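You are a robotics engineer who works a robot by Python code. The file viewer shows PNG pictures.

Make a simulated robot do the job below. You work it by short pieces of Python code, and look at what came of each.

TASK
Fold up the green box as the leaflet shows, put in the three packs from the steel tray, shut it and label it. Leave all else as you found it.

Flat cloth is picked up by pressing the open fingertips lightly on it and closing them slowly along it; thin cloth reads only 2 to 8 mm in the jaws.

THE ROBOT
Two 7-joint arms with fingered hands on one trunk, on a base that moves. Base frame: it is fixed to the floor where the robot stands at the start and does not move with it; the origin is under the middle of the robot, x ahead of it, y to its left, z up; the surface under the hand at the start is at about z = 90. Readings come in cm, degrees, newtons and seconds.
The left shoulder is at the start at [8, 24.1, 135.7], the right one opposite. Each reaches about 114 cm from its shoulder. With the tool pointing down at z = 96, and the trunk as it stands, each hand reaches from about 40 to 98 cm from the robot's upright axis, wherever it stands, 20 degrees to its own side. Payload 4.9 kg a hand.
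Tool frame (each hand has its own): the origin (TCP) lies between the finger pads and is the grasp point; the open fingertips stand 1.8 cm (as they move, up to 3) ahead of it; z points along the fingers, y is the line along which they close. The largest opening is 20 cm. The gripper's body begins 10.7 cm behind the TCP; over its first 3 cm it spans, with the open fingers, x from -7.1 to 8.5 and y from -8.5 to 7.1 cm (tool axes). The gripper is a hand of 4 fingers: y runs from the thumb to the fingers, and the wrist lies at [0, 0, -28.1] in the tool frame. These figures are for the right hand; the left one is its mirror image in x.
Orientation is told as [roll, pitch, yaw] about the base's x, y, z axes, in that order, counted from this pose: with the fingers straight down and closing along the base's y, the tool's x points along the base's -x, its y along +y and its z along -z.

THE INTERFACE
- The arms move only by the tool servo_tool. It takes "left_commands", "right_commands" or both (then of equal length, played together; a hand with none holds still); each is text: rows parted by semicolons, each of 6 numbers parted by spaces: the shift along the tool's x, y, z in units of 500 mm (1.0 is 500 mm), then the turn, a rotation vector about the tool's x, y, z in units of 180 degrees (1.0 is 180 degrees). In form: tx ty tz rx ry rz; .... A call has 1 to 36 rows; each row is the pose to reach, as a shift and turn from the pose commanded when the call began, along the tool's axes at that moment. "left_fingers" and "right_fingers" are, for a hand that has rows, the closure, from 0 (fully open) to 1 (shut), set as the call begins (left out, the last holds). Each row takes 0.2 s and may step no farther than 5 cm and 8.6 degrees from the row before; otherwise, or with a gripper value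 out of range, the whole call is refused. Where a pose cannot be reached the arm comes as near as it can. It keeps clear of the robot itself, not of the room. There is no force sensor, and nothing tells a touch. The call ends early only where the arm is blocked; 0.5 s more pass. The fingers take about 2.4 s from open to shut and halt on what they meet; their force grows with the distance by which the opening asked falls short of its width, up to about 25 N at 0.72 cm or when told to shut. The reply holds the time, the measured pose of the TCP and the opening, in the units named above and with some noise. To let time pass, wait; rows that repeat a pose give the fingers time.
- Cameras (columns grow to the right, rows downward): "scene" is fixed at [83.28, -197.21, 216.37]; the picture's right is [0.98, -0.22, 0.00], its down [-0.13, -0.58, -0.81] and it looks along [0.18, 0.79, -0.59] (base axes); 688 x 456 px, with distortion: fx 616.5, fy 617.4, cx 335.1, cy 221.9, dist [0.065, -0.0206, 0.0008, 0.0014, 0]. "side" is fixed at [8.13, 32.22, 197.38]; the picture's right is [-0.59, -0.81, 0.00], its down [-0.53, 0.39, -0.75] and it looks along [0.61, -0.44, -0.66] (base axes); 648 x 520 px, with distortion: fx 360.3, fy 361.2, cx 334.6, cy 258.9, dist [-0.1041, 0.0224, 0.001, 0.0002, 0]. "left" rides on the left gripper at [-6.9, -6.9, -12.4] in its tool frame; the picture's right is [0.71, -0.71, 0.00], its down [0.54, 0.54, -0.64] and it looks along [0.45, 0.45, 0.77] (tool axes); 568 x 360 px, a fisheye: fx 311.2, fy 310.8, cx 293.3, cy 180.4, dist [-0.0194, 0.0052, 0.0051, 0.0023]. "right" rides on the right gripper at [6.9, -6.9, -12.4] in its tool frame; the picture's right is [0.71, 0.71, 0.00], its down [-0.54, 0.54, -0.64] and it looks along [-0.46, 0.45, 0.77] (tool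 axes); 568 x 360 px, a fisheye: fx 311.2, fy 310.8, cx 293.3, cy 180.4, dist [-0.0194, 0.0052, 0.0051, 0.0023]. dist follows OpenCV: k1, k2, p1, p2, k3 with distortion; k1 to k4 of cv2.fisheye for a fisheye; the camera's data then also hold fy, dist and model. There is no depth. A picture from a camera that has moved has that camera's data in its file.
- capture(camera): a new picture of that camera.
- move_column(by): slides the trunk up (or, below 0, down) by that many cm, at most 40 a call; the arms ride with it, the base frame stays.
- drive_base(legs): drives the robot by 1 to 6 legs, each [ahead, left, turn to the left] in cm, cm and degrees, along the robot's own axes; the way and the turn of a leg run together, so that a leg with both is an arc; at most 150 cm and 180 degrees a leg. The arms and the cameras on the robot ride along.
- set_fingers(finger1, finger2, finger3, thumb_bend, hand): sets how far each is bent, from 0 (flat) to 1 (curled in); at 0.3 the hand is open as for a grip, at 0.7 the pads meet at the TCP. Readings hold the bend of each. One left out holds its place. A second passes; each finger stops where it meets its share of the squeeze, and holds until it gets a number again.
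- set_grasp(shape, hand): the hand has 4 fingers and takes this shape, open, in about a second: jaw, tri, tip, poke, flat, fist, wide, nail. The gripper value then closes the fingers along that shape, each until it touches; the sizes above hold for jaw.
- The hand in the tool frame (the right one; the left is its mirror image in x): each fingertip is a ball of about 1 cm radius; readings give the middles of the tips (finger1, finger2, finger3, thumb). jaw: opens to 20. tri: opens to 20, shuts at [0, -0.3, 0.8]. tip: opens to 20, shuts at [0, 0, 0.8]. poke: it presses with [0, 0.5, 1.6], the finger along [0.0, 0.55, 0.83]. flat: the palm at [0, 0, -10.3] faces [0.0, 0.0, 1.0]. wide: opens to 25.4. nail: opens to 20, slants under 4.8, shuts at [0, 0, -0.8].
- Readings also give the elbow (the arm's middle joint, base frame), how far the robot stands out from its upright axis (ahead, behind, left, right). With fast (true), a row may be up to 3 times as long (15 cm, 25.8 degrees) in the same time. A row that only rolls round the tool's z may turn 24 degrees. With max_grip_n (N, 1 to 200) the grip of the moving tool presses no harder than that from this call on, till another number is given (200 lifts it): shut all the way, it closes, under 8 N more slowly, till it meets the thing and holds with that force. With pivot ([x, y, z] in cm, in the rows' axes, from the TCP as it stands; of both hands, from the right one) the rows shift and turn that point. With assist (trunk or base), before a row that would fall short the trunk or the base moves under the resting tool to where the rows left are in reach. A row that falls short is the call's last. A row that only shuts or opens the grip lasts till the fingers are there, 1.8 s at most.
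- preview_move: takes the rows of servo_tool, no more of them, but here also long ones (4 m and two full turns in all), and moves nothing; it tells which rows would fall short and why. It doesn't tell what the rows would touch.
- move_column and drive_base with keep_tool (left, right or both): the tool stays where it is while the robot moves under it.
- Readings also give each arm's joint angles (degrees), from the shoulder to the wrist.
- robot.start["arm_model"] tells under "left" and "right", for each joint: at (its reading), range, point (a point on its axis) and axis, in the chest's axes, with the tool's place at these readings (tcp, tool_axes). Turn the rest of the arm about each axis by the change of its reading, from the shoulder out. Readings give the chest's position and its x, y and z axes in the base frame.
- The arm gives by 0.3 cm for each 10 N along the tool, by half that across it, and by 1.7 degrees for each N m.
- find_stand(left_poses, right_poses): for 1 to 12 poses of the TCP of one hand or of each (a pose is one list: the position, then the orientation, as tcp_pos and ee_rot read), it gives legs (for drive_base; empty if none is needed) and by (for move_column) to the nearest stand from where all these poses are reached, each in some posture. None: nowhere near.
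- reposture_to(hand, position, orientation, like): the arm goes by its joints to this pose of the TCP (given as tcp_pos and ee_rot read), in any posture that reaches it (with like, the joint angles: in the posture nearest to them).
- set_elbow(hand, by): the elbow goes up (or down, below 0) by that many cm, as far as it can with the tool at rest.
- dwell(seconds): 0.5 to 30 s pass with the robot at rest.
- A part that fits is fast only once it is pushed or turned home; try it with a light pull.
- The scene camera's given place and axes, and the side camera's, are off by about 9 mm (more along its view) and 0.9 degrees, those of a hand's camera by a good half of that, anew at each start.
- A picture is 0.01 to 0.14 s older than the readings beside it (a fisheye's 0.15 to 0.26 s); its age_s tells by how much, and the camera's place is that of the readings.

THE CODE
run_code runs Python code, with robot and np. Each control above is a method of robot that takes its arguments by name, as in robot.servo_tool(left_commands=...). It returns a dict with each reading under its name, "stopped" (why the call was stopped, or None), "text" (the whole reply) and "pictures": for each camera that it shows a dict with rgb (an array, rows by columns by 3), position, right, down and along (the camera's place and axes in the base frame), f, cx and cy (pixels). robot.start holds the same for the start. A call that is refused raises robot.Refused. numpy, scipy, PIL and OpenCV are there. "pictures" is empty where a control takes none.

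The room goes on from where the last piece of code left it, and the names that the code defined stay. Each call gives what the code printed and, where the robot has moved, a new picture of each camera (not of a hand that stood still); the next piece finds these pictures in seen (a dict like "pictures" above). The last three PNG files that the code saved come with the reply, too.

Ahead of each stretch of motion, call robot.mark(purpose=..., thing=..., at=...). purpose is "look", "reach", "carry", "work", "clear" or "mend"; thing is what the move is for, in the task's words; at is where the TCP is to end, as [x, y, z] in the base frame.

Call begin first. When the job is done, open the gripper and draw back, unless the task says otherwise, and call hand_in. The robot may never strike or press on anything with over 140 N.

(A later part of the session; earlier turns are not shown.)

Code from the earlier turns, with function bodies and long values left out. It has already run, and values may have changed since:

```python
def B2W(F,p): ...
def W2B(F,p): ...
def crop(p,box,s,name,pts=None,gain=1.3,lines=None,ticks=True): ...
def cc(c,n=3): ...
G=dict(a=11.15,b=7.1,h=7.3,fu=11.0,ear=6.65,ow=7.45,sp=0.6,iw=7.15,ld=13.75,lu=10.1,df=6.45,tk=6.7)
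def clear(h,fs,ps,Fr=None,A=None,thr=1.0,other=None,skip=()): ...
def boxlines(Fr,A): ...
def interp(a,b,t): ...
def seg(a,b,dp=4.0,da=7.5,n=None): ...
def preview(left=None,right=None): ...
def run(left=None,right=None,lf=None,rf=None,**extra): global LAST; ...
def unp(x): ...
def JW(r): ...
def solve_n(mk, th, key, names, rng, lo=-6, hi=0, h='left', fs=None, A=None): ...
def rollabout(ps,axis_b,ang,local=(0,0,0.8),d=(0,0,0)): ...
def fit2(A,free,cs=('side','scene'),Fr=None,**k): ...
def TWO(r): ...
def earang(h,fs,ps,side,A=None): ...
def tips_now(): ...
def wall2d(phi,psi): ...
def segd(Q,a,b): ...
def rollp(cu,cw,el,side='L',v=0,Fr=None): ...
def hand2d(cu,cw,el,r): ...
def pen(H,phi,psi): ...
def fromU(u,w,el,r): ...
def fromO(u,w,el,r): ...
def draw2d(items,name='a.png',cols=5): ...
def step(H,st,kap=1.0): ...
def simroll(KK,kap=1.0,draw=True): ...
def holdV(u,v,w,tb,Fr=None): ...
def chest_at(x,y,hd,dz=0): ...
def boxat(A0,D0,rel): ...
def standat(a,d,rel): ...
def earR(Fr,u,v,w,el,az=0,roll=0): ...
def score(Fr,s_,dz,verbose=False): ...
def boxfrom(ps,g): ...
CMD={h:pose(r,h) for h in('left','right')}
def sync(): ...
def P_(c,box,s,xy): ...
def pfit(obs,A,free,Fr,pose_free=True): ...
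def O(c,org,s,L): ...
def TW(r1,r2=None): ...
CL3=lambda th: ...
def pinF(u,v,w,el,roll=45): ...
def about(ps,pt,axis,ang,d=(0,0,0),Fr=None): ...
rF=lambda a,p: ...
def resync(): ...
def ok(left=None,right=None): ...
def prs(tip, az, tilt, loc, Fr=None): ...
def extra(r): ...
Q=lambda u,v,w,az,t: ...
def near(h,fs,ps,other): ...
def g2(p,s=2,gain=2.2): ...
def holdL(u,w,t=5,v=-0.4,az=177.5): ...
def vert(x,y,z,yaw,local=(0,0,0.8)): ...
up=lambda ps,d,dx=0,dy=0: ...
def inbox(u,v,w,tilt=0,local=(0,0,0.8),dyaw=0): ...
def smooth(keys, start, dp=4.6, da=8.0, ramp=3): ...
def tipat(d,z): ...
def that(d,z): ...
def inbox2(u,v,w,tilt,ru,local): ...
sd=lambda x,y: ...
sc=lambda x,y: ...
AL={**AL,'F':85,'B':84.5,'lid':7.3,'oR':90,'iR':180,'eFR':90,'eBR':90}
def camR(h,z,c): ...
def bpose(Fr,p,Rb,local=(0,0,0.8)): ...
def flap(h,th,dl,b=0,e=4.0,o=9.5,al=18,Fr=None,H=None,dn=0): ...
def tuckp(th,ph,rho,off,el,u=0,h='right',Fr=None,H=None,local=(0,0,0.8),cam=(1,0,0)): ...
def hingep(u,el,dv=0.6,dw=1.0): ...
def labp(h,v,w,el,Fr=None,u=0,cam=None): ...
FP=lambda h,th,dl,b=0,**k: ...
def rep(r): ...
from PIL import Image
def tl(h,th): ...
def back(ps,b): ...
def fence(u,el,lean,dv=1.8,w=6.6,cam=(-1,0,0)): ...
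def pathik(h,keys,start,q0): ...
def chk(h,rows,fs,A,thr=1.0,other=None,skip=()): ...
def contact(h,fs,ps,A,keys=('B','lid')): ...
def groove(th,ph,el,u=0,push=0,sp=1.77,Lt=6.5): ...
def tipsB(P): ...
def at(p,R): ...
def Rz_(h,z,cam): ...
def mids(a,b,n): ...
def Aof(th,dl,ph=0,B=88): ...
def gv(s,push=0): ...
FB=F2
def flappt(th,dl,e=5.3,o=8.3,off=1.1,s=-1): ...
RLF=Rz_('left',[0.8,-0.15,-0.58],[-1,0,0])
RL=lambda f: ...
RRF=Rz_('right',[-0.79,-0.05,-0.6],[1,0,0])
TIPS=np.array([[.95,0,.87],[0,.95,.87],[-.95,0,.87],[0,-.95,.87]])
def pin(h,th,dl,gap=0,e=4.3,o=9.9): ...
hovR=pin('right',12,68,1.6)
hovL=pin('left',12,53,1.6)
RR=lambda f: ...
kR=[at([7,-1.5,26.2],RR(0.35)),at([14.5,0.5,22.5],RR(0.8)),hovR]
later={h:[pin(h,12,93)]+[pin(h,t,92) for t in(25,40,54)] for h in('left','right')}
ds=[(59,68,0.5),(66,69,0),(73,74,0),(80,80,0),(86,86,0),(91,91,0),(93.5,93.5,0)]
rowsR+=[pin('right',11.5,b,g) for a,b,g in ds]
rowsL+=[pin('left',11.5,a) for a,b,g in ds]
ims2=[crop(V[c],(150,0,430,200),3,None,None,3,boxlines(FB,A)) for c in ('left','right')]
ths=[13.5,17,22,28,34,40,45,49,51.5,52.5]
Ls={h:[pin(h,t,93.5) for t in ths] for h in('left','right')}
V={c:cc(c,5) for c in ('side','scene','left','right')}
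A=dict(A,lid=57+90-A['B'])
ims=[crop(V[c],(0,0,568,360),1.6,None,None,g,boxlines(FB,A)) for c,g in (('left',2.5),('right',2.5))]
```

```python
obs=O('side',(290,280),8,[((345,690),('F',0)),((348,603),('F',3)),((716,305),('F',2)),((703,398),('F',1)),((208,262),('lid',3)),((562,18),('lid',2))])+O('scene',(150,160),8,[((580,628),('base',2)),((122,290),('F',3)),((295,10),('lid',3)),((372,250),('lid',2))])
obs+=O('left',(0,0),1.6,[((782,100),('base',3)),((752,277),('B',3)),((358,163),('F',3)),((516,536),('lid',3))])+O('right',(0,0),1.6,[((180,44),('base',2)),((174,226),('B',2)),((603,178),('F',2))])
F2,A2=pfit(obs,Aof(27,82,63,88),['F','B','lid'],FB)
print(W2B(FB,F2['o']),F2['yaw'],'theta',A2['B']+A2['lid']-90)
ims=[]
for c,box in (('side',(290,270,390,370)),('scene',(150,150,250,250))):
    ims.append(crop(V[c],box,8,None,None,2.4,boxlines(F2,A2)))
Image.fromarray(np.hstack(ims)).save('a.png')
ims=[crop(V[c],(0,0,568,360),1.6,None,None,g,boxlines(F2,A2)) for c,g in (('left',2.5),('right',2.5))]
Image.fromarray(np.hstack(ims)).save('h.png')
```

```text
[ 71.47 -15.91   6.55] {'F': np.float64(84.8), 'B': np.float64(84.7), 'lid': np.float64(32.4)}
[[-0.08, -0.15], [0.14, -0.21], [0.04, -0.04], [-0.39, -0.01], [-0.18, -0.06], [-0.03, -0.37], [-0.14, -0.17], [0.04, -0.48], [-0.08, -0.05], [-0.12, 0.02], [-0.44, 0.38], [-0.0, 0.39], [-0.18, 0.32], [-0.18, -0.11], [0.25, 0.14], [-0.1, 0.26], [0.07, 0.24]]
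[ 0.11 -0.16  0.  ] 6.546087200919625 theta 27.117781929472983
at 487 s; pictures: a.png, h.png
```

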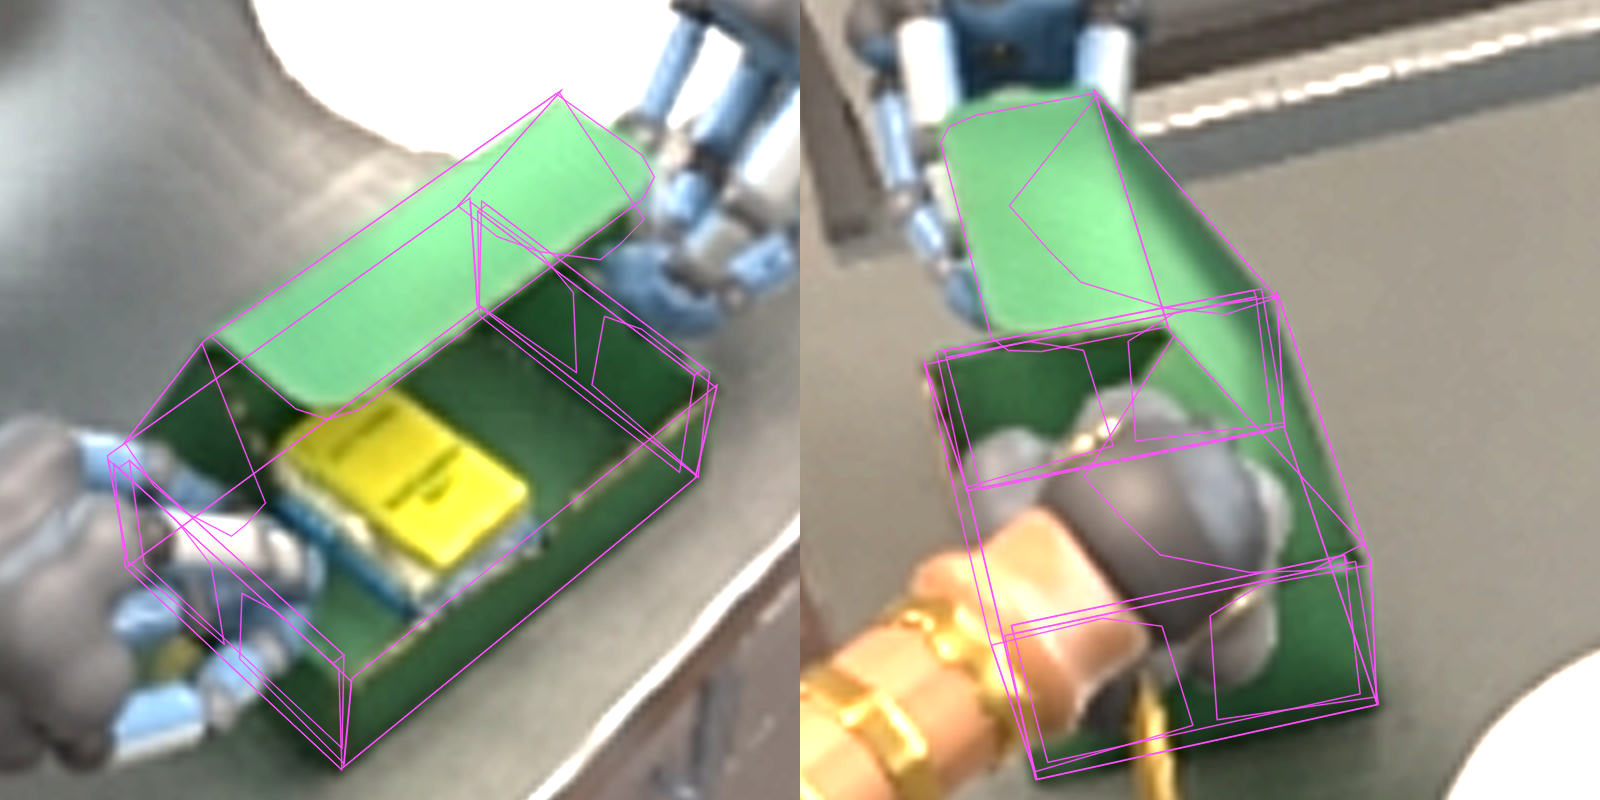

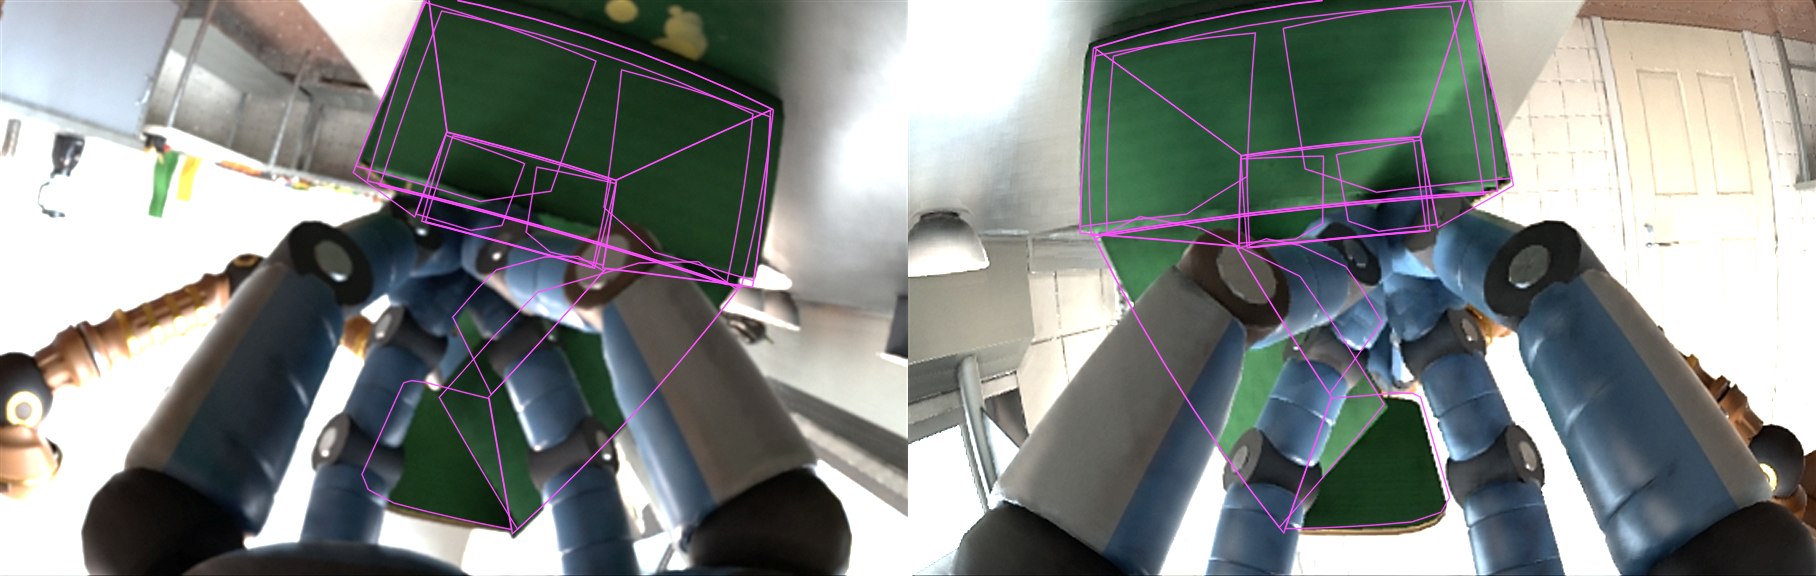

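```python
FB=F2; AL['F']=85; AL['B']=85; HG=np.array([0,7.75,7.27])
def Aof(th,dl,ph=0,B=85): return {**AL,'B':B,'lid':th+90-B,'dL':dl,'dR':dl,'tk':ph}
A=Aof(27,82,61)
RV=4.0
def vh(th,ph,rho,el,gap=0,u=0): return tuckp(th,ph,rho,1.1+gap,el,u,local=(RV/2,RV/2,0.82))
SB=[(27,61,4.2,80),(34,64,4.1,80),(42,69,3.95,80),(50,77,3.75,78),(54,90,3.5,71),(55,103,3.3,66),(62,103,3.25,61),(68,102,3.2,56),(71.5,101,3.2,53)]
for s in SB:
    P=vh(*s); print(s,np.round(tipsB(P),1),{k:v[:2] for k,v in contact('right',[JW(RV)]*4,P,Aof(s[0],87,s[1]),('tk','lid','F')).items()})
PF=fence(0.8,58,16,2.05,7.4)
print(contact('left',[JW(1.0)]*4,PF,A))
# approach
pL=tipsB(CMD['left']); pR=tipsB(CMD['right'])
RL=lambda f: interp(CMD['left'],PF,f)[1]
hovR=vh(27,61,4.2,80,1.6)
RR=lambda f: interp(CMD['right'],hovR,f)[1]
aL=[at(pL+d,CMD['left'][1]) for d in([-0.4,0,0.3],[-1.4,0.2,1.1],[-2.6,0.6,2.2])]
aR=[at(pR+d,CMD['right'][1]) for d in([0.4,0,0.3],[1.5,0,1.3],[3.0,0,3.2])]
kL=[at([-15.5,4,13],RL(0.2)),at([-11,12,13],RL(0.6)),at([-3,12.6,10],RL(0.95)),at(tipsB(PF)+[-0.5,1.0,0.6],PF[1]),PF]
kR=[at([17,-2.5,20],RR(0.25)),at([12,-1,26],RR(0.6)),at([4,0,25.5],RR(0.92)),hovR]
bL=smooth(kL,aL[-1],dp=4); bR=smooth(kR,aR[-1],dp=4)
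print(len(bL),len(bR))
print(chk('left',aL+bL,[JW(1)]*4,A,1.0,other=('right',[JW(RV)]*4,aR+bR)))
print(chk('right',aR,[JW(1)]*4,A,1.0),chk('right',bR,[JW(RV)]*4,A,1.3))
print(preview(left=aL+bL,right=aR+bR))
print(preview(left=kL+[PF]*8,right=kR+[vh(*s) for s in SB]))
```

```text
(27, 61, 4.2, 80) [-0.   0.1 21.3] {'tk': (0.02, 'f1d'), 'lid': (1.56, 'f3d'), 'F': (13.34, 'f1d')}
(34, 64, 4.1, 80) [ 0.  -1.4 19.7] {'tk': (0.02, 'f0d'), 'lid': (0.94, 'f3d'), 'F': (11.36, 'f1d')}
(42, 69, 3.95, 80) [ 0.  -2.8 17.6] {'tk': (0.01, 'f0d'), 'lid': (0.42, 'f3d'), 'F': (8.99, 'f1d')}
(50, 77, 3.75, 78) [ 0.  -3.7 15.3] {'tk': (0.01, 'f0d'), 'lid': (-0.03, 'f3d'), 'F': (6.49, 'f0d')}
(54, 90, 3.5, 71) [-0.  -3.7 14.1] {'tk': (0.0, 'f0d'), 'lid': (0.05, 'f2d'), 'F': (4.98, 'f1d')}
(55, 103, 3.3, 66) [ 0.  -3.2 13.7] {'tk': (0.0, 'f1d'), 'lid': (0.3, 'f3d'), 'F': (4.51, 'f0d')}
(62, 103, 3.25, 61) [ 0.  -3.8 12.3] {'tk': (0.0, 'f0d'), 'lid': (0.25, 'f2d'), 'F': (2.79, 'f1d')}
(68, 102, 3.2, 56) [-0.  -4.3 11.1] {'tk': (-0.0, 'f0d'), 'lid': (0.25, 'f2d'), 'F': (1.36, 'f1d')}
(71.5, 101, 3.2, 53) [ 0.  -4.6 10.3] {'tk': (0.0, 'f1d'), 'lid': (0.22, 'f2d'), 'F': (0.54, 'f0d')}
{'B': (-0.06, 'f0d', [-0.7, 8.6, 7.9]), 'lid': (-0.24, 'f0m', [-1.9, 8.0, 8.6])}
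10 10
[(0, {'dL': (-0.17, 'f2d'), 'oL': (0.81, 'f3d'), 'sL': (0.81, 'f3d')}), (1, {'dL': (0.6, 'f2d')}), (11, {'lid': (0.92, 'f0m')}), (12, {'B': (-0.06, 'f0d'), 'lid': (-0.24, 'f0m')})]
[(0, {'dR': (-0.4, 'f2d'), 'oR': (0.77, 'f3d'), 'sR': (0.77, 'f3d')}), (1, {'dR': (0.5, 'f2d')})] []
every row is in reach
left fingertips at the last pose, as now bent (base frame): [[80.4, -15.1, 97.6], [80.8, -16.3, 98.2], [82.1, -16.2, 97.8], [81.7, -15.1, 97.3]]
right fingertips at the last pose, as now bent (base frame): [[71.2, -16.7, 113.0], [71.0, -15.4, 113.0], [72.0, -14.9, 113.2], [72.2, -16.3, 113.3]]
every row is in reach
left fingertips at the last pose, as now bent (base frame): [[80.4, -15.1, 97.6], [80.8, -16.3, 98.2], [82.1, -16.2, 97.8], [81.7, -15.1, 97.3]]
right fingertips at the last pose, as now bent (base frame): [[66.7, -17.3, 100.2], [66.4, -15.9, 100.1], [67.2, -15.5, 100.8], [67.4, -16.8, 100.9]]
at 487 s; pictures: scene, side
```

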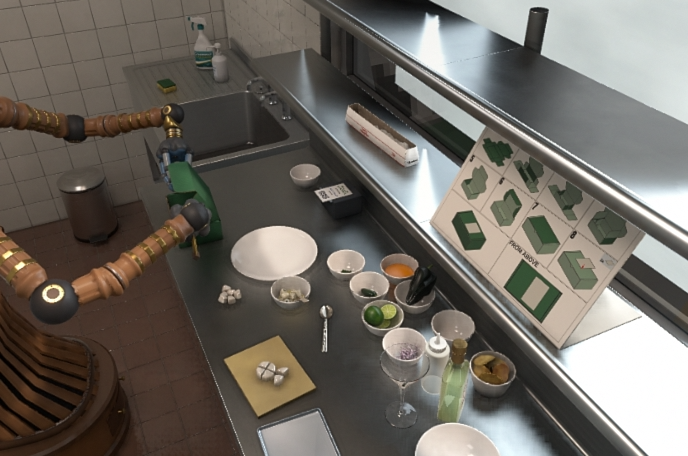

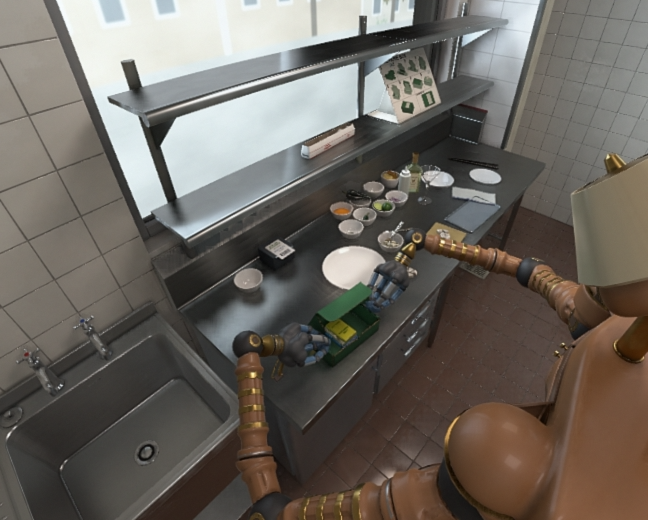

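```python
robot.mark(purpose='reach',thing='tuck flap of the green box lid',at=hovR[0].tolist())
if ok(right=aR+bR):
    r=run(right=aR)
    if not r['stopped'] and ok(right=bR):
        r=run(right=bR,rf=0.7); rep(r); print(extra(r))
V={c:cc(c,4) for c in ('side','scene','left','right')}
ims=[]
for c,box in (('side',(290,270,390,370)),('scene',(150,150,250,250))):
    ims.append(crop(V[c],box,8,None,None,2.4,boxlines(FB,A)))
Image.fromarray(np.hstack(ims)).save('a.png')
ims=[crop(V[c],(0,0,568,360),1.6,None,None,g,boxlines(FB,A)) for c,g in (('left',2.5),('right',1.8))]
Image.fromarray(np.hstack(ims)).save('h.png')
```

```text
right err [ 0.19 -0.09  0.12] 0.2 pos [ 70.21 -31.21 103.46] j [58.0, 64.2, -81.9, 95.1, 112.0, -75.2, -105.0]
right err [ 0.13  0.06 -0.22] 0.2 pos [ 71.65 -15.85 113.74] j [24.8, 100.0, -90.1, 100.3, 89.9, -84.9, -62.1]
left [[-0.95, -0.03, 0.88], [0.07, 0.88, 0.9], [1.02, 0.06, 0.89], [0.01, -0.83, 0.76]] 0.0 [[-12.0, -4.0, 9.1], [-11.2, -3.7, 10.1], [-11.1, -2.4, 9.9], [-12.0, -2.8, 8.9]]
right [[3.99, 0.01, 0.78], [0.0, 4.09, 0.79], [-3.9, -0.02, 0.71], [0.03, -4.03, 0.82]] 5.98 [[2.8, -2.5, 22.2], [-2.9, -2.5, 22.2], [-2.8, 3.0, 23.2], [2.8, 3.1, 23.1]]
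[]
at 492 s; pictures: scene, right, side, a.png, h.png
```

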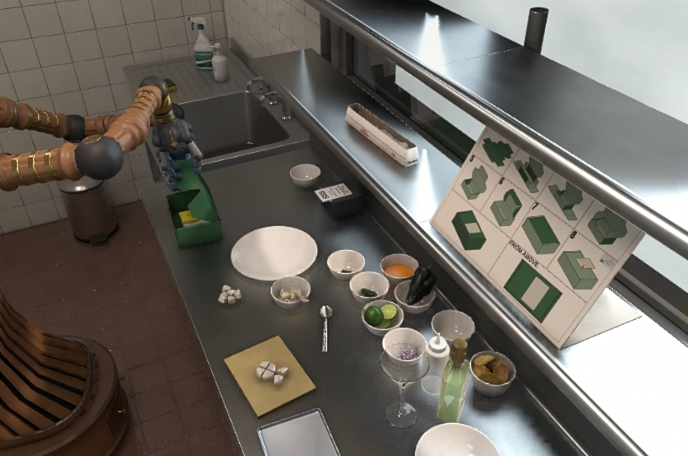

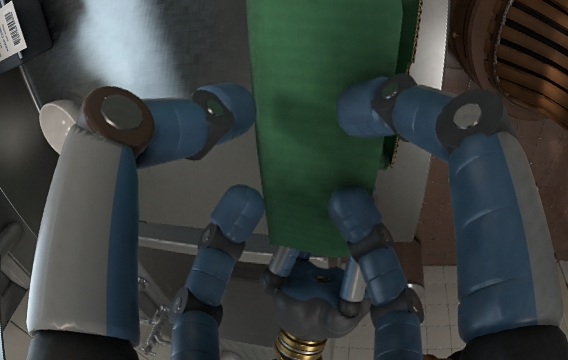

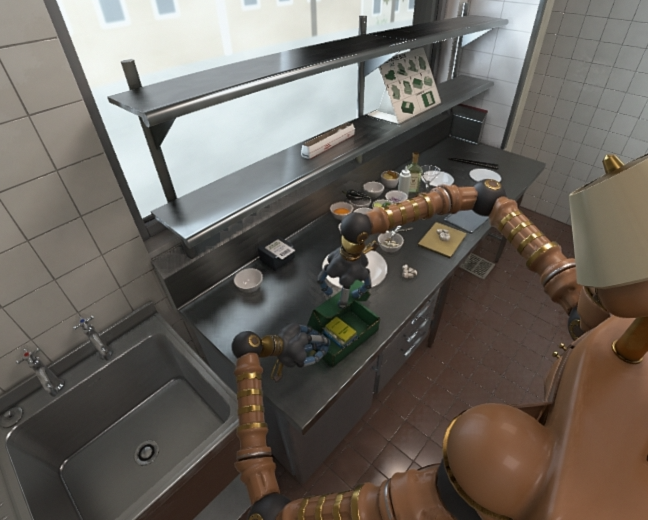

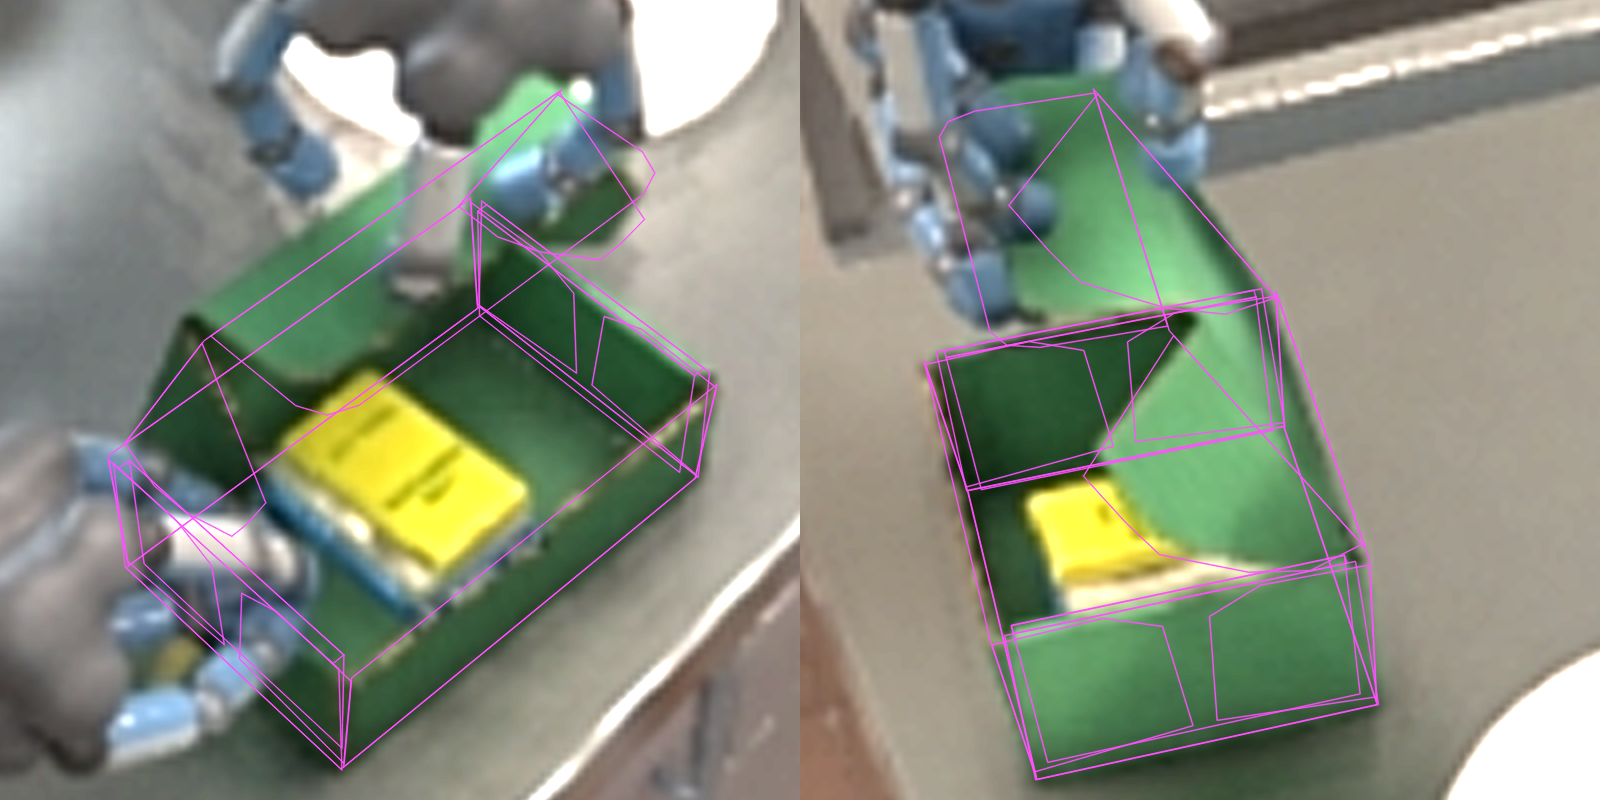

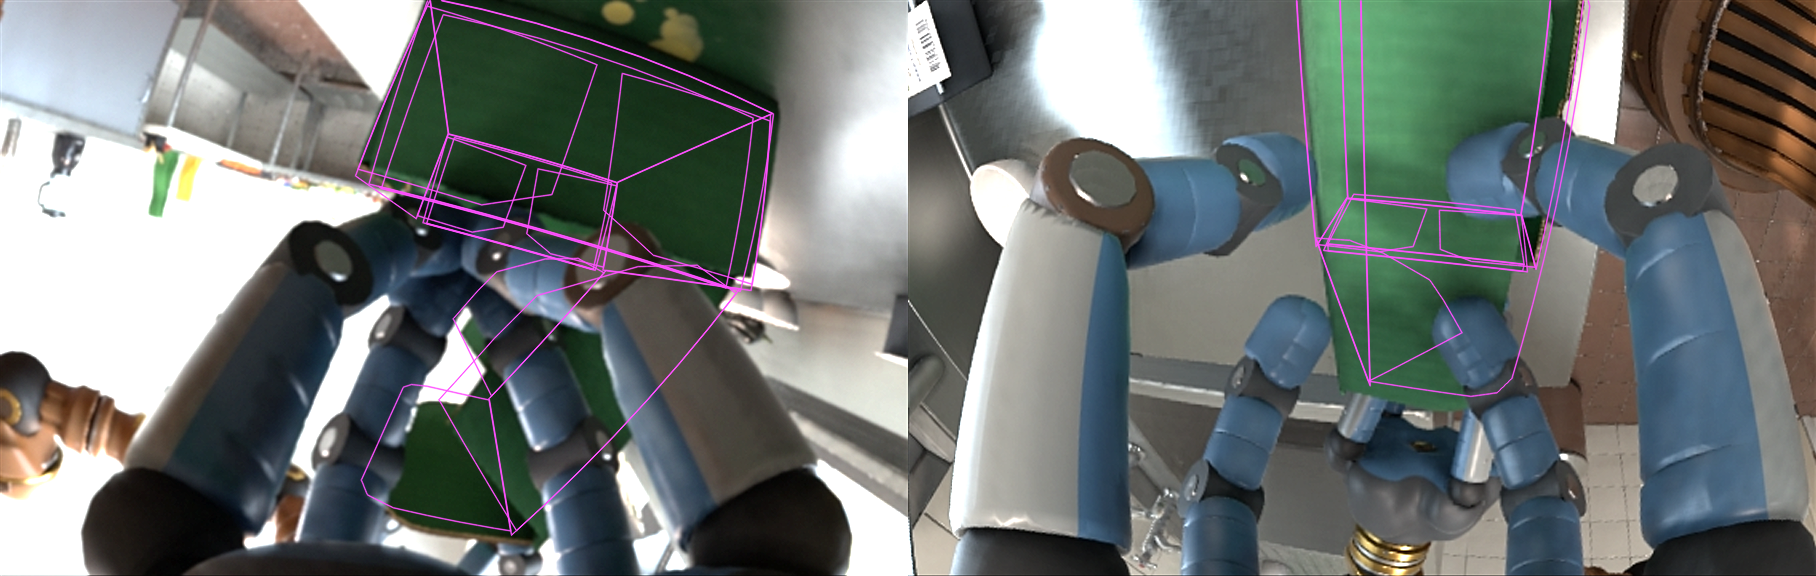

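```python
SB=[(22,61,4.05,80),(27,63,4.05,80),(34,66,4.0,80),(42,70,3.95,80),(47,75,3.85,78.5)]
rowsR=[vh(21.5,61,4.6,80,0.45),vh(21.5,61,4.1,80,0.3),vh(22,61,4.05,80,0)]+[vh(*s) for s in mids(SB[0],SB[1],2)+mids(SB[1],SB[2],3)+mids(SB[2],SB[3],3)+mids(SB[3],SB[4],3)]
bL=smooth([aL[-1]]+kL,CMD['left'],dp=4)
rowsL=[CMD['left']]*2+bL
print(len(rowsR),len(rowsL))
ths=np.r_[21.5,21.5,22,[s[0] for s in mids(SB[0],SB[1],2)+mids(SB[1],SB[2],3)+mids(SB[2],SB[3],3)+mids(SB[3],SB[4],3)]]
for i,p in enumerate(rowsL):
    j=min(i,len(rowsR)-1); c=clear('left',[JW(1)]*4,p,FB,Aof(ths[j],84,65),thr=0.8,other=('right',[JW(RV)]*4,rowsR[j]))
    if c: print(i,c)
robot.mark(purpose='work',thing='lid of the green box',at=rowsR[-1][0].tolist())
if ok(left=rowsL,right=rowsR):
    r=run(left=rowsL,right=rowsR); rep(r); print(extra(r))
V={c:cc(c,4) for c in ('side','scene','left','right')}
A=Aof(47,87,75)
def show(A,Fr=None):
    Fr=Fr or FB; ims=[]
    for c,box in (('side',(290,280,390,380)),('scene',(150,160,250,260))):
        ims.append(crop(V[c],box,8,None,None,2.2,boxlines(Fr,A)))
    Image.fromarray(np.hstack(ims)).save('a.png')
    ims=[crop(V[c],(0,0,568,360),1.6,None,None,g,boxlines(Fr,A)) for c,g in (('left',2.2),('right',1.8))]
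    Image.fromarray(np.hstack(ims)).save('h.png')
show(A)
```

```text
14 13
0 {'eFL': (0.71, 'f3d'), 'dL': (-0.14, 'f2d'), 'oL': (0.33, 'f3d'), 'sL': (0.33, 'f3d'), 'iL': (0.74, 'f3d')}
1 {'eFL': (0.71, 'f3d'), 'dL': (-0.14, 'f2d'), 'oL': (0.33, 'f3d'), 'sL': (0.33, 'f3d'), 'iL': (0.74, 'f3d')}
2 {'dL': (0.76, 'f2d')}
12 {'B': (-0.06, 'f0d'), 'lid': (-0.06, 'f0d')}
left err [0.03 0.02 0.14] 0.4 pos [ 81.5  -15.14  98.49] j [20.2, 71.6, -74.0, 57.0, 101.0, -87.1, -93.5]
right err [1.3  0.48 3.94] 5.0 pos [ 69.25 -15.84 111.15] j [27.2, 99.1, -91.9, 109.8, 81.5, -81.2, -54.0]
STOPPED stopped in row 14 (right hand): the arm was blocked; the commanded pose is now the measured one
left [[-0.95, -0.03, 0.88], [0.07, 0.88, 0.9], [1.02, 0.06, 0.89], [0.01, -0.83, 0.76]] 0.0 [[0.2, 9.1, 7.3], [1.4, 9.4, 8.0], [1.5, 10.6, 7.6], [0.3, 10.3, 7.1]]
right [[1.94, -0.03, 0.04], [-0.09, 2.02, -0.08], [-2.49, -0.2, 0.22], [0.03, -2.62, 0.33]] 5.16 [[1.1, -3.5, 20.4], [-1.8, -3.5, 20.6], [-1.9, -0.3, 21.2], [1.5, -0.3, 21.0]]
['stopped in row 14 (right hand): the arm was blocked; the commanded pose is now the measured one']
at 496 s; pictures: scene, right, left, side, a.png, h.png
```

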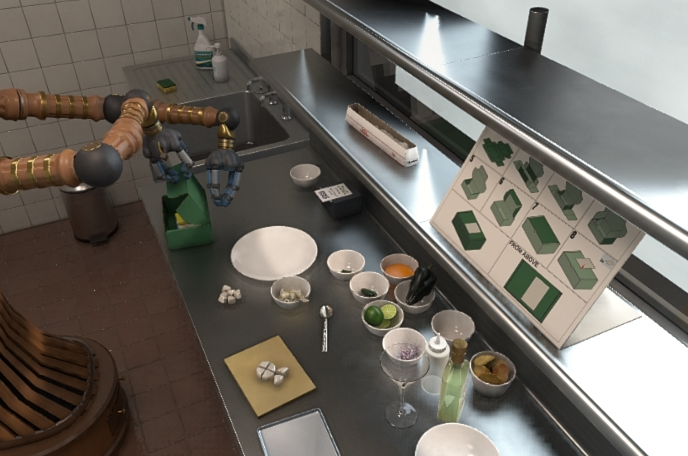

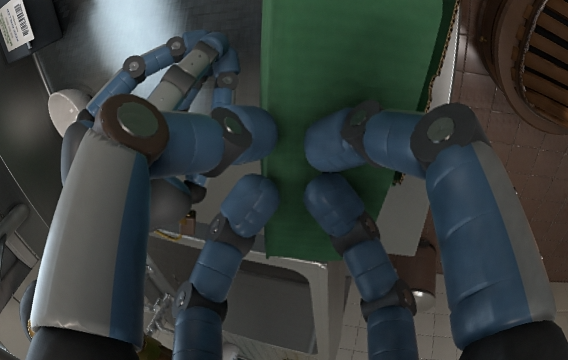

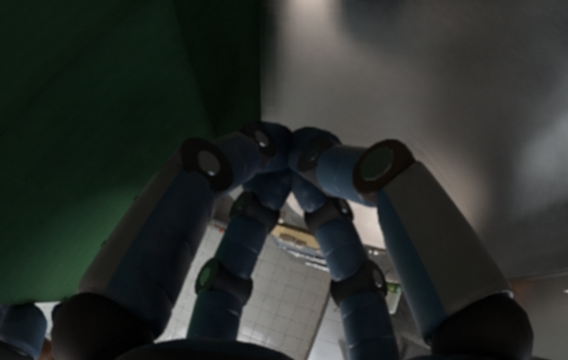

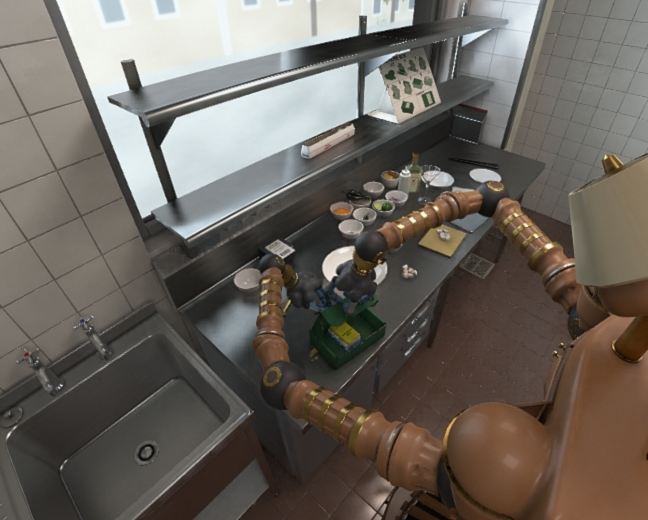

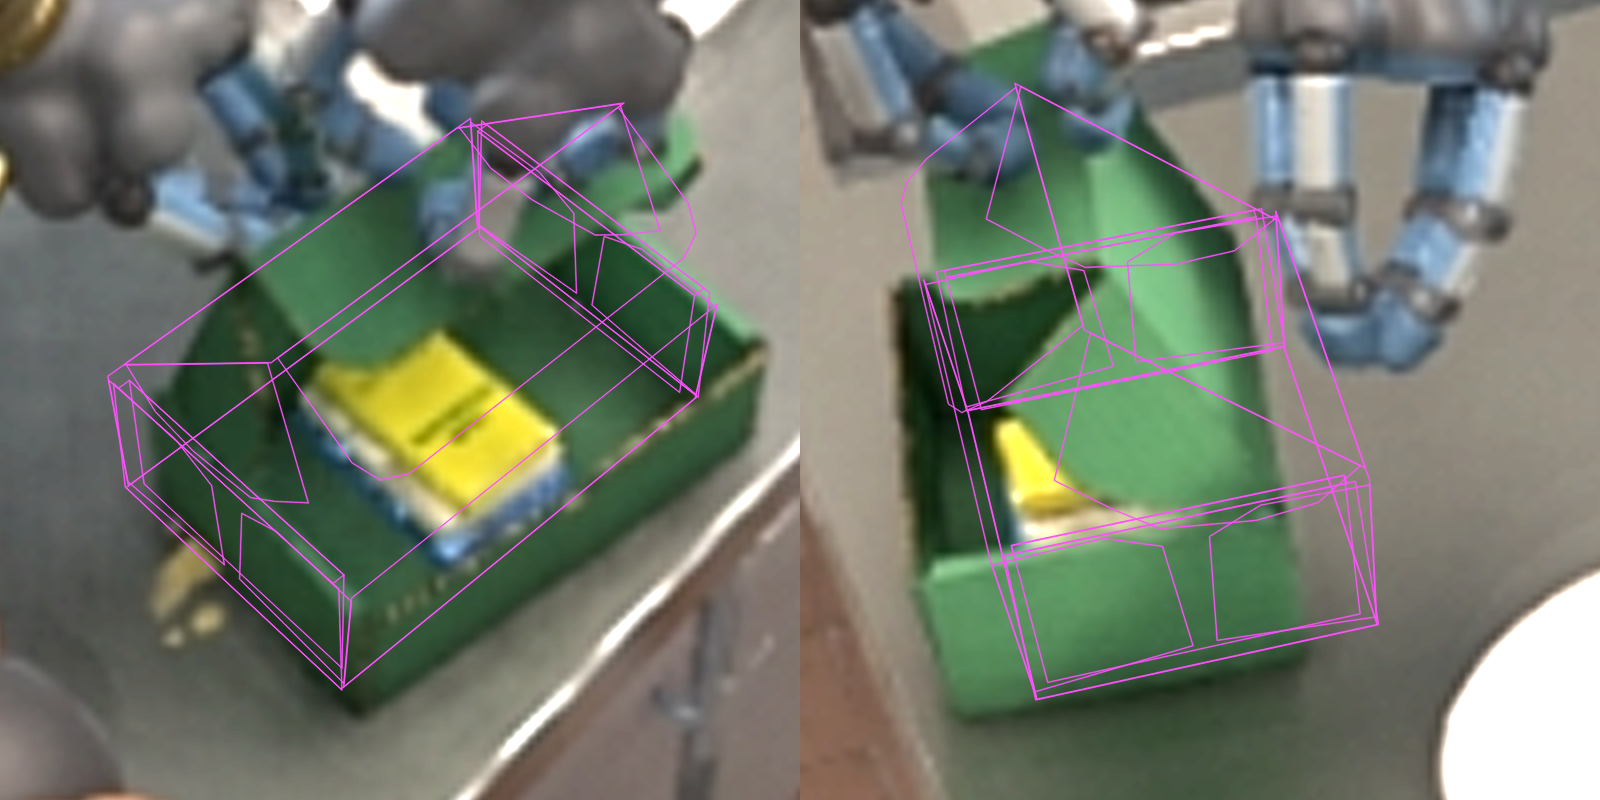

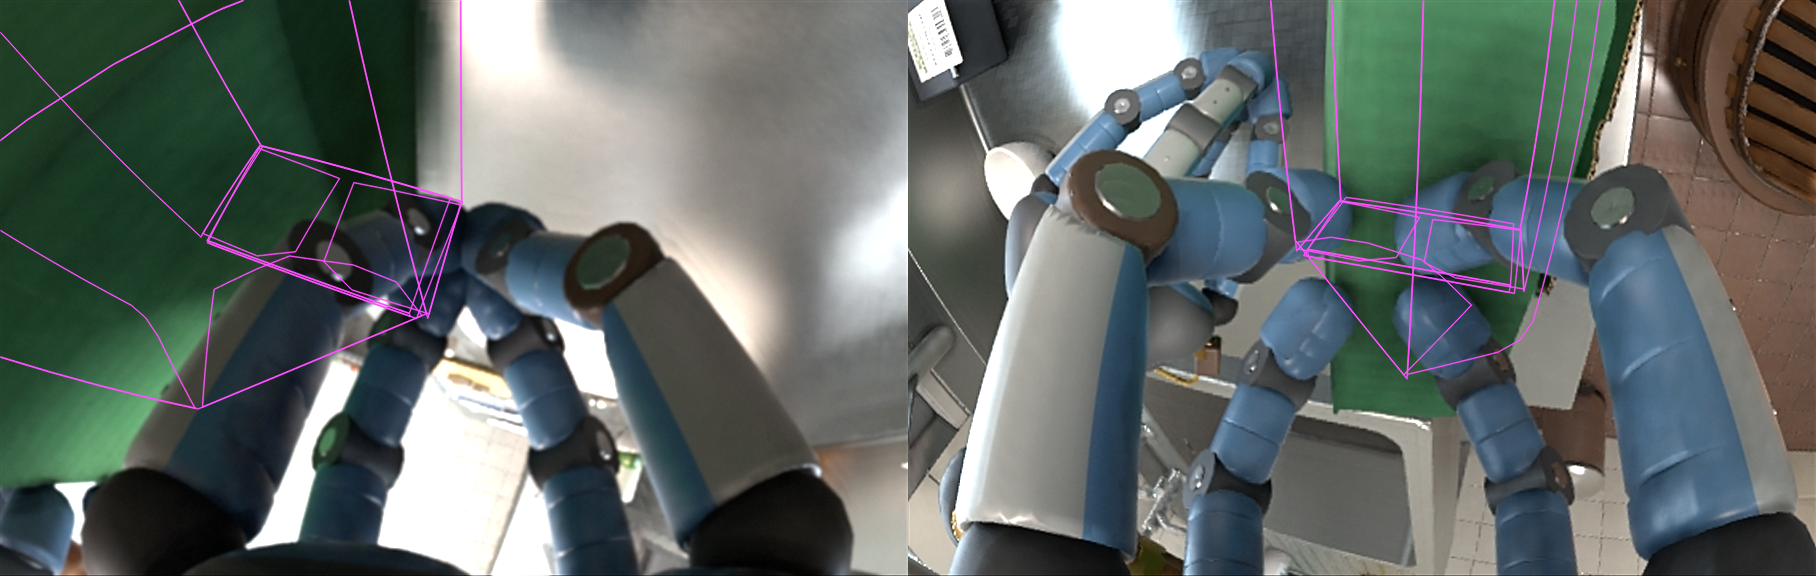

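```python
print(r['text'])
V={c:cc(c,8) for c in ('side','scene','left','right')}
ims=[]
for c,box in (('side',(295,280,395,380)),('scene',(145,160,245,260))):
    ims.append(crop(V[c],box,8,None,None,2.4))
Image.fromarray(np.hstack(ims)).save('b.png')
ims=[crop(V[c],(0,0,568,360),1.6,None,None,g) for c,g in (('left',3),('right',1.8))]
Image.fromarray(np.hstack(ims)).save('h.png')
```

```text
clock: 495.5
left_tcp_pos: [81.5, -15.14, 98.49]
left_ee_rot: [35.1, 6.8, 148.6]
left_gripper_width: 0.0
left_shape: jaw
left_bend: [0.7, 0.7, 0.7, 0.7]
left_fingertips: [[-0.95, -0.03, 0.88], [0.07, 0.88, 0.9], [1.02, 0.06, 0.89], [0.01, -0.83, 0.76]]
left_joint angles: [20.2, 71.6, -74.0, 57.0, 101.0, -87.1, -93.5]
left_elbow: [49.43, 17.46, 121.65]
right_tcp_pos: [69.25, -15.84, 111.15]
right_ee_rot: [-11.0, -12.3, 52.8]
right_gripper_width: 5.16
right_shape: jaw
right_bend: [0.7, 0.69, 0.67, 0.6]
right_fingertips: [[1.94, -0.03, 0.04], [-0.09, 2.02, -0.08], [-2.49, -0.2, 0.22], [0.03, -2.62, 0.33]]
right_joint angles: [27.2, 99.1, -91.9, 109.8, 81.5, -81.2, -54.0]
right_elbow: [53.69, -58.08, 141.17]
left joints allow a turn about the tool's z of: [70.0, -270.0]
right joints allow a turn about the tool's z of: [240.0, -110.0]
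trunk travel left (down, up): [-36.4, 47.6]
robot x, y, heading: [2.02, -20.5, 3.6]
stands out: [92.8, 30.0, 44.2, 47.6]
chest position: [2.8, -20.39, 134.57]
chest axes: [[0.9981, 0.0606, -0.0055], [-0.0606, 0.9982, -0.0004], [0.0055, 0.0007, 1.0]]
stopped in row 14 (right hand): the arm was blocked; the commanded pose is now the measured one
at 496 s; pictures: b.png, h.png
```

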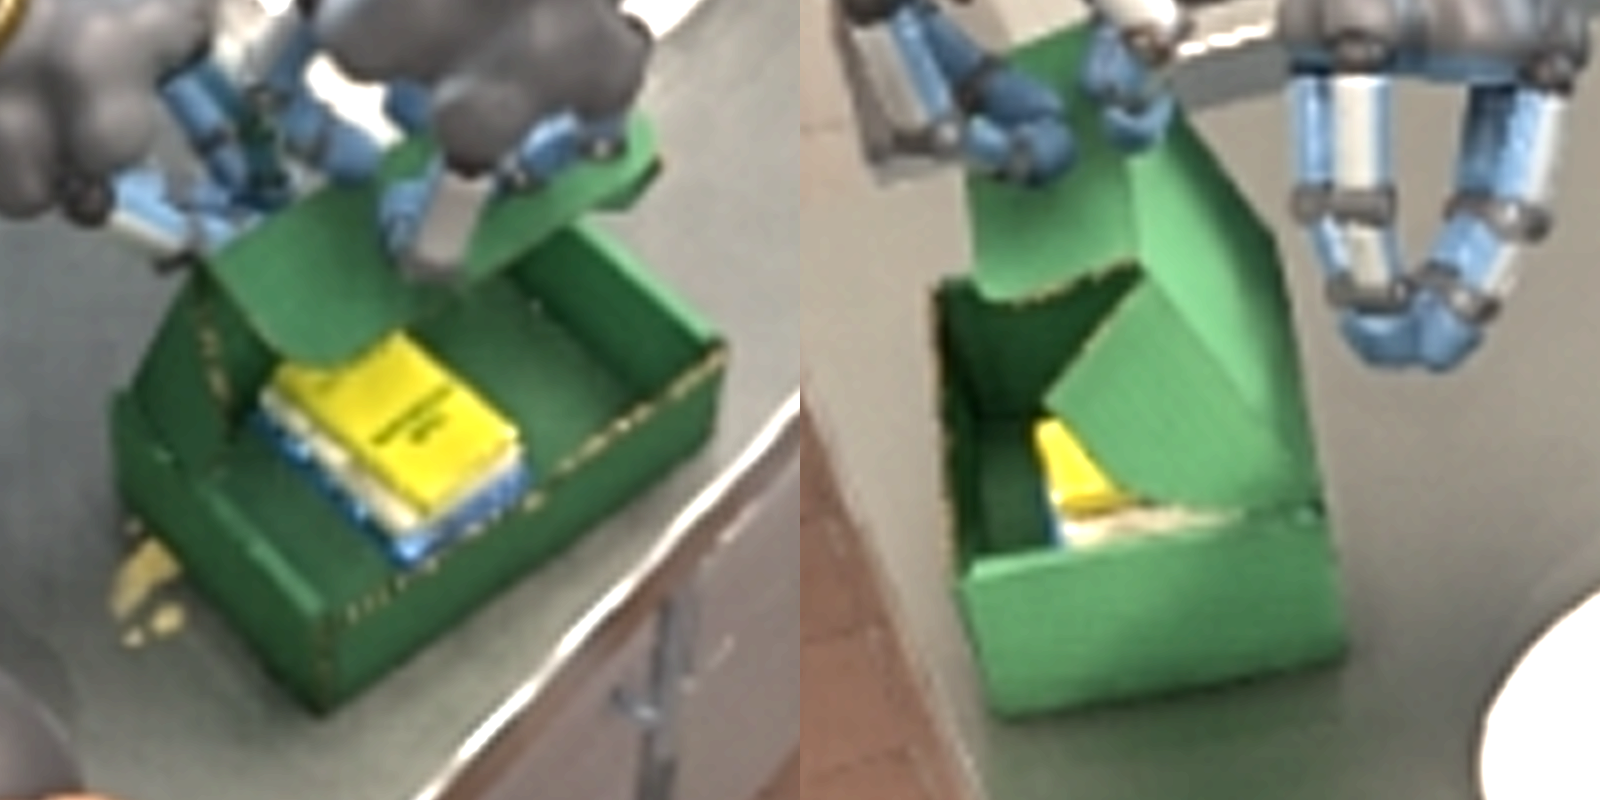

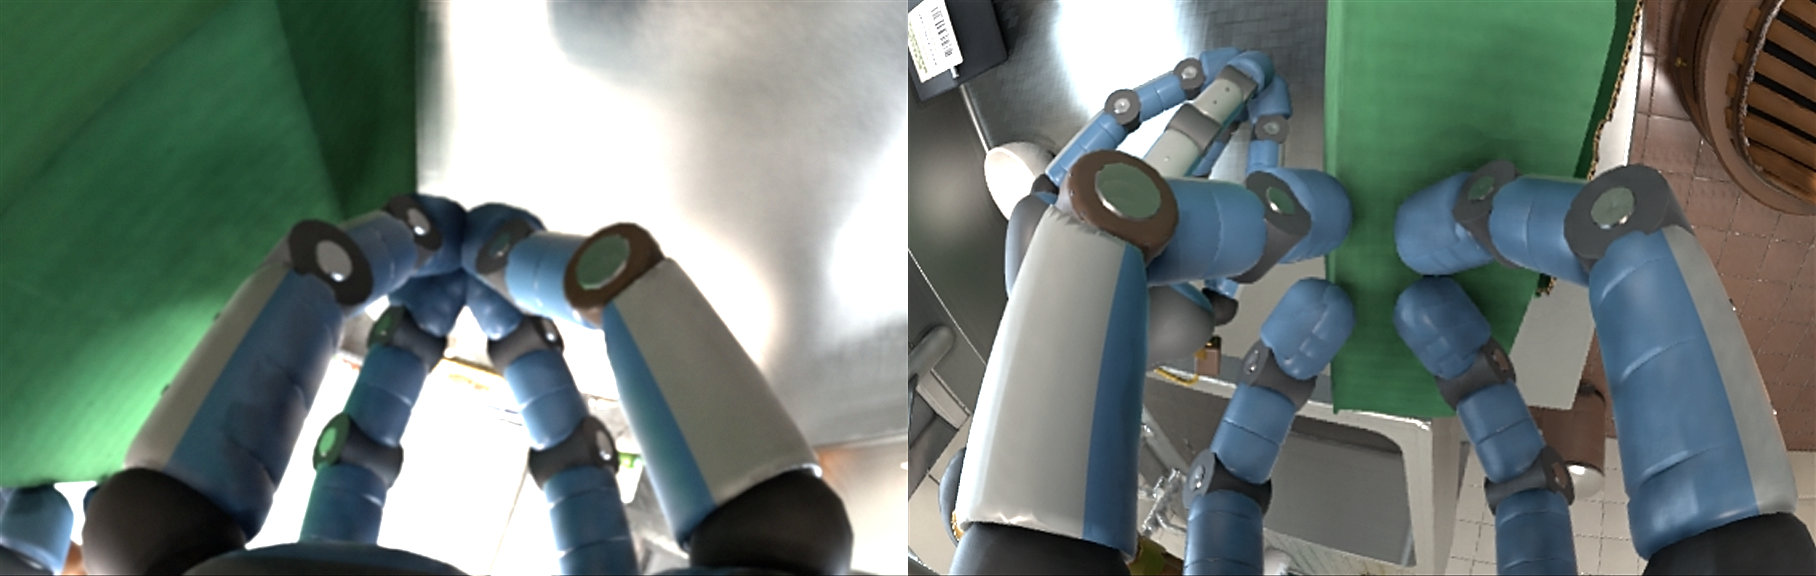

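```python
P=CMD['right']
rowsR=[up(P,d) for d in(0.4,1.1,2.0,3.0,3.9,4.5)]
robot.mark(purpose='mend',thing='lid of the green box',at=rowsR[-1][0].tolist())
if ok(right=rowsR):
    r=run(right=rowsR); rep(r); print(extra(r))
V={c:cc(c,8) for c in ('side','scene','left','right')}
ims=[]
for c,box in (('side',(295,275,395,375)),('scene',(145,155,245,255))):
    ims.append(crop(V[c],box,8,None,None,2.4))
Image.fromarray(np.hstack(ims)).save('b.png')
ims=[crop(V[c],(0,0,568,360),1.6,None,None,g) for c,g in (('left',3),('right',1.8))]
Image.fromarray(np.hstack(ims)).save('h.png')
```

```text
right err [ 0.08  0.09 -0.03] 0.6 pos [ 69.33 -15.75 115.62] j [27.0, 102.1, -88.5, 108.5, 86.0, -83.7, -55.7]
left [[-0.95, -0.03, 0.88], [0.07, 0.88, 0.9], [1.02, 0.06, 0.89], [0.01, -0.83, 0.76]] 0.0 [[0.2, 9.1, 7.3], [1.4, 9.4, 7.9], [1.5, 10.6, 7.6], [0.3, 10.3, 7.1]]
right [[3.98, -0.01, 0.86], [0.02, 4.01, 0.81], [-4.02, 0.02, 0.75], [-0.09, -4.05, 0.77]] 5.97 [[2.4, -4.5, 23.7], [-3.2, -4.6, 23.8], [-3.3, 0.8, 25.4], [2.4, 0.9, 25.4]]
[]
at 498 s; pictures: scene, right, side, b.png, h.png
```

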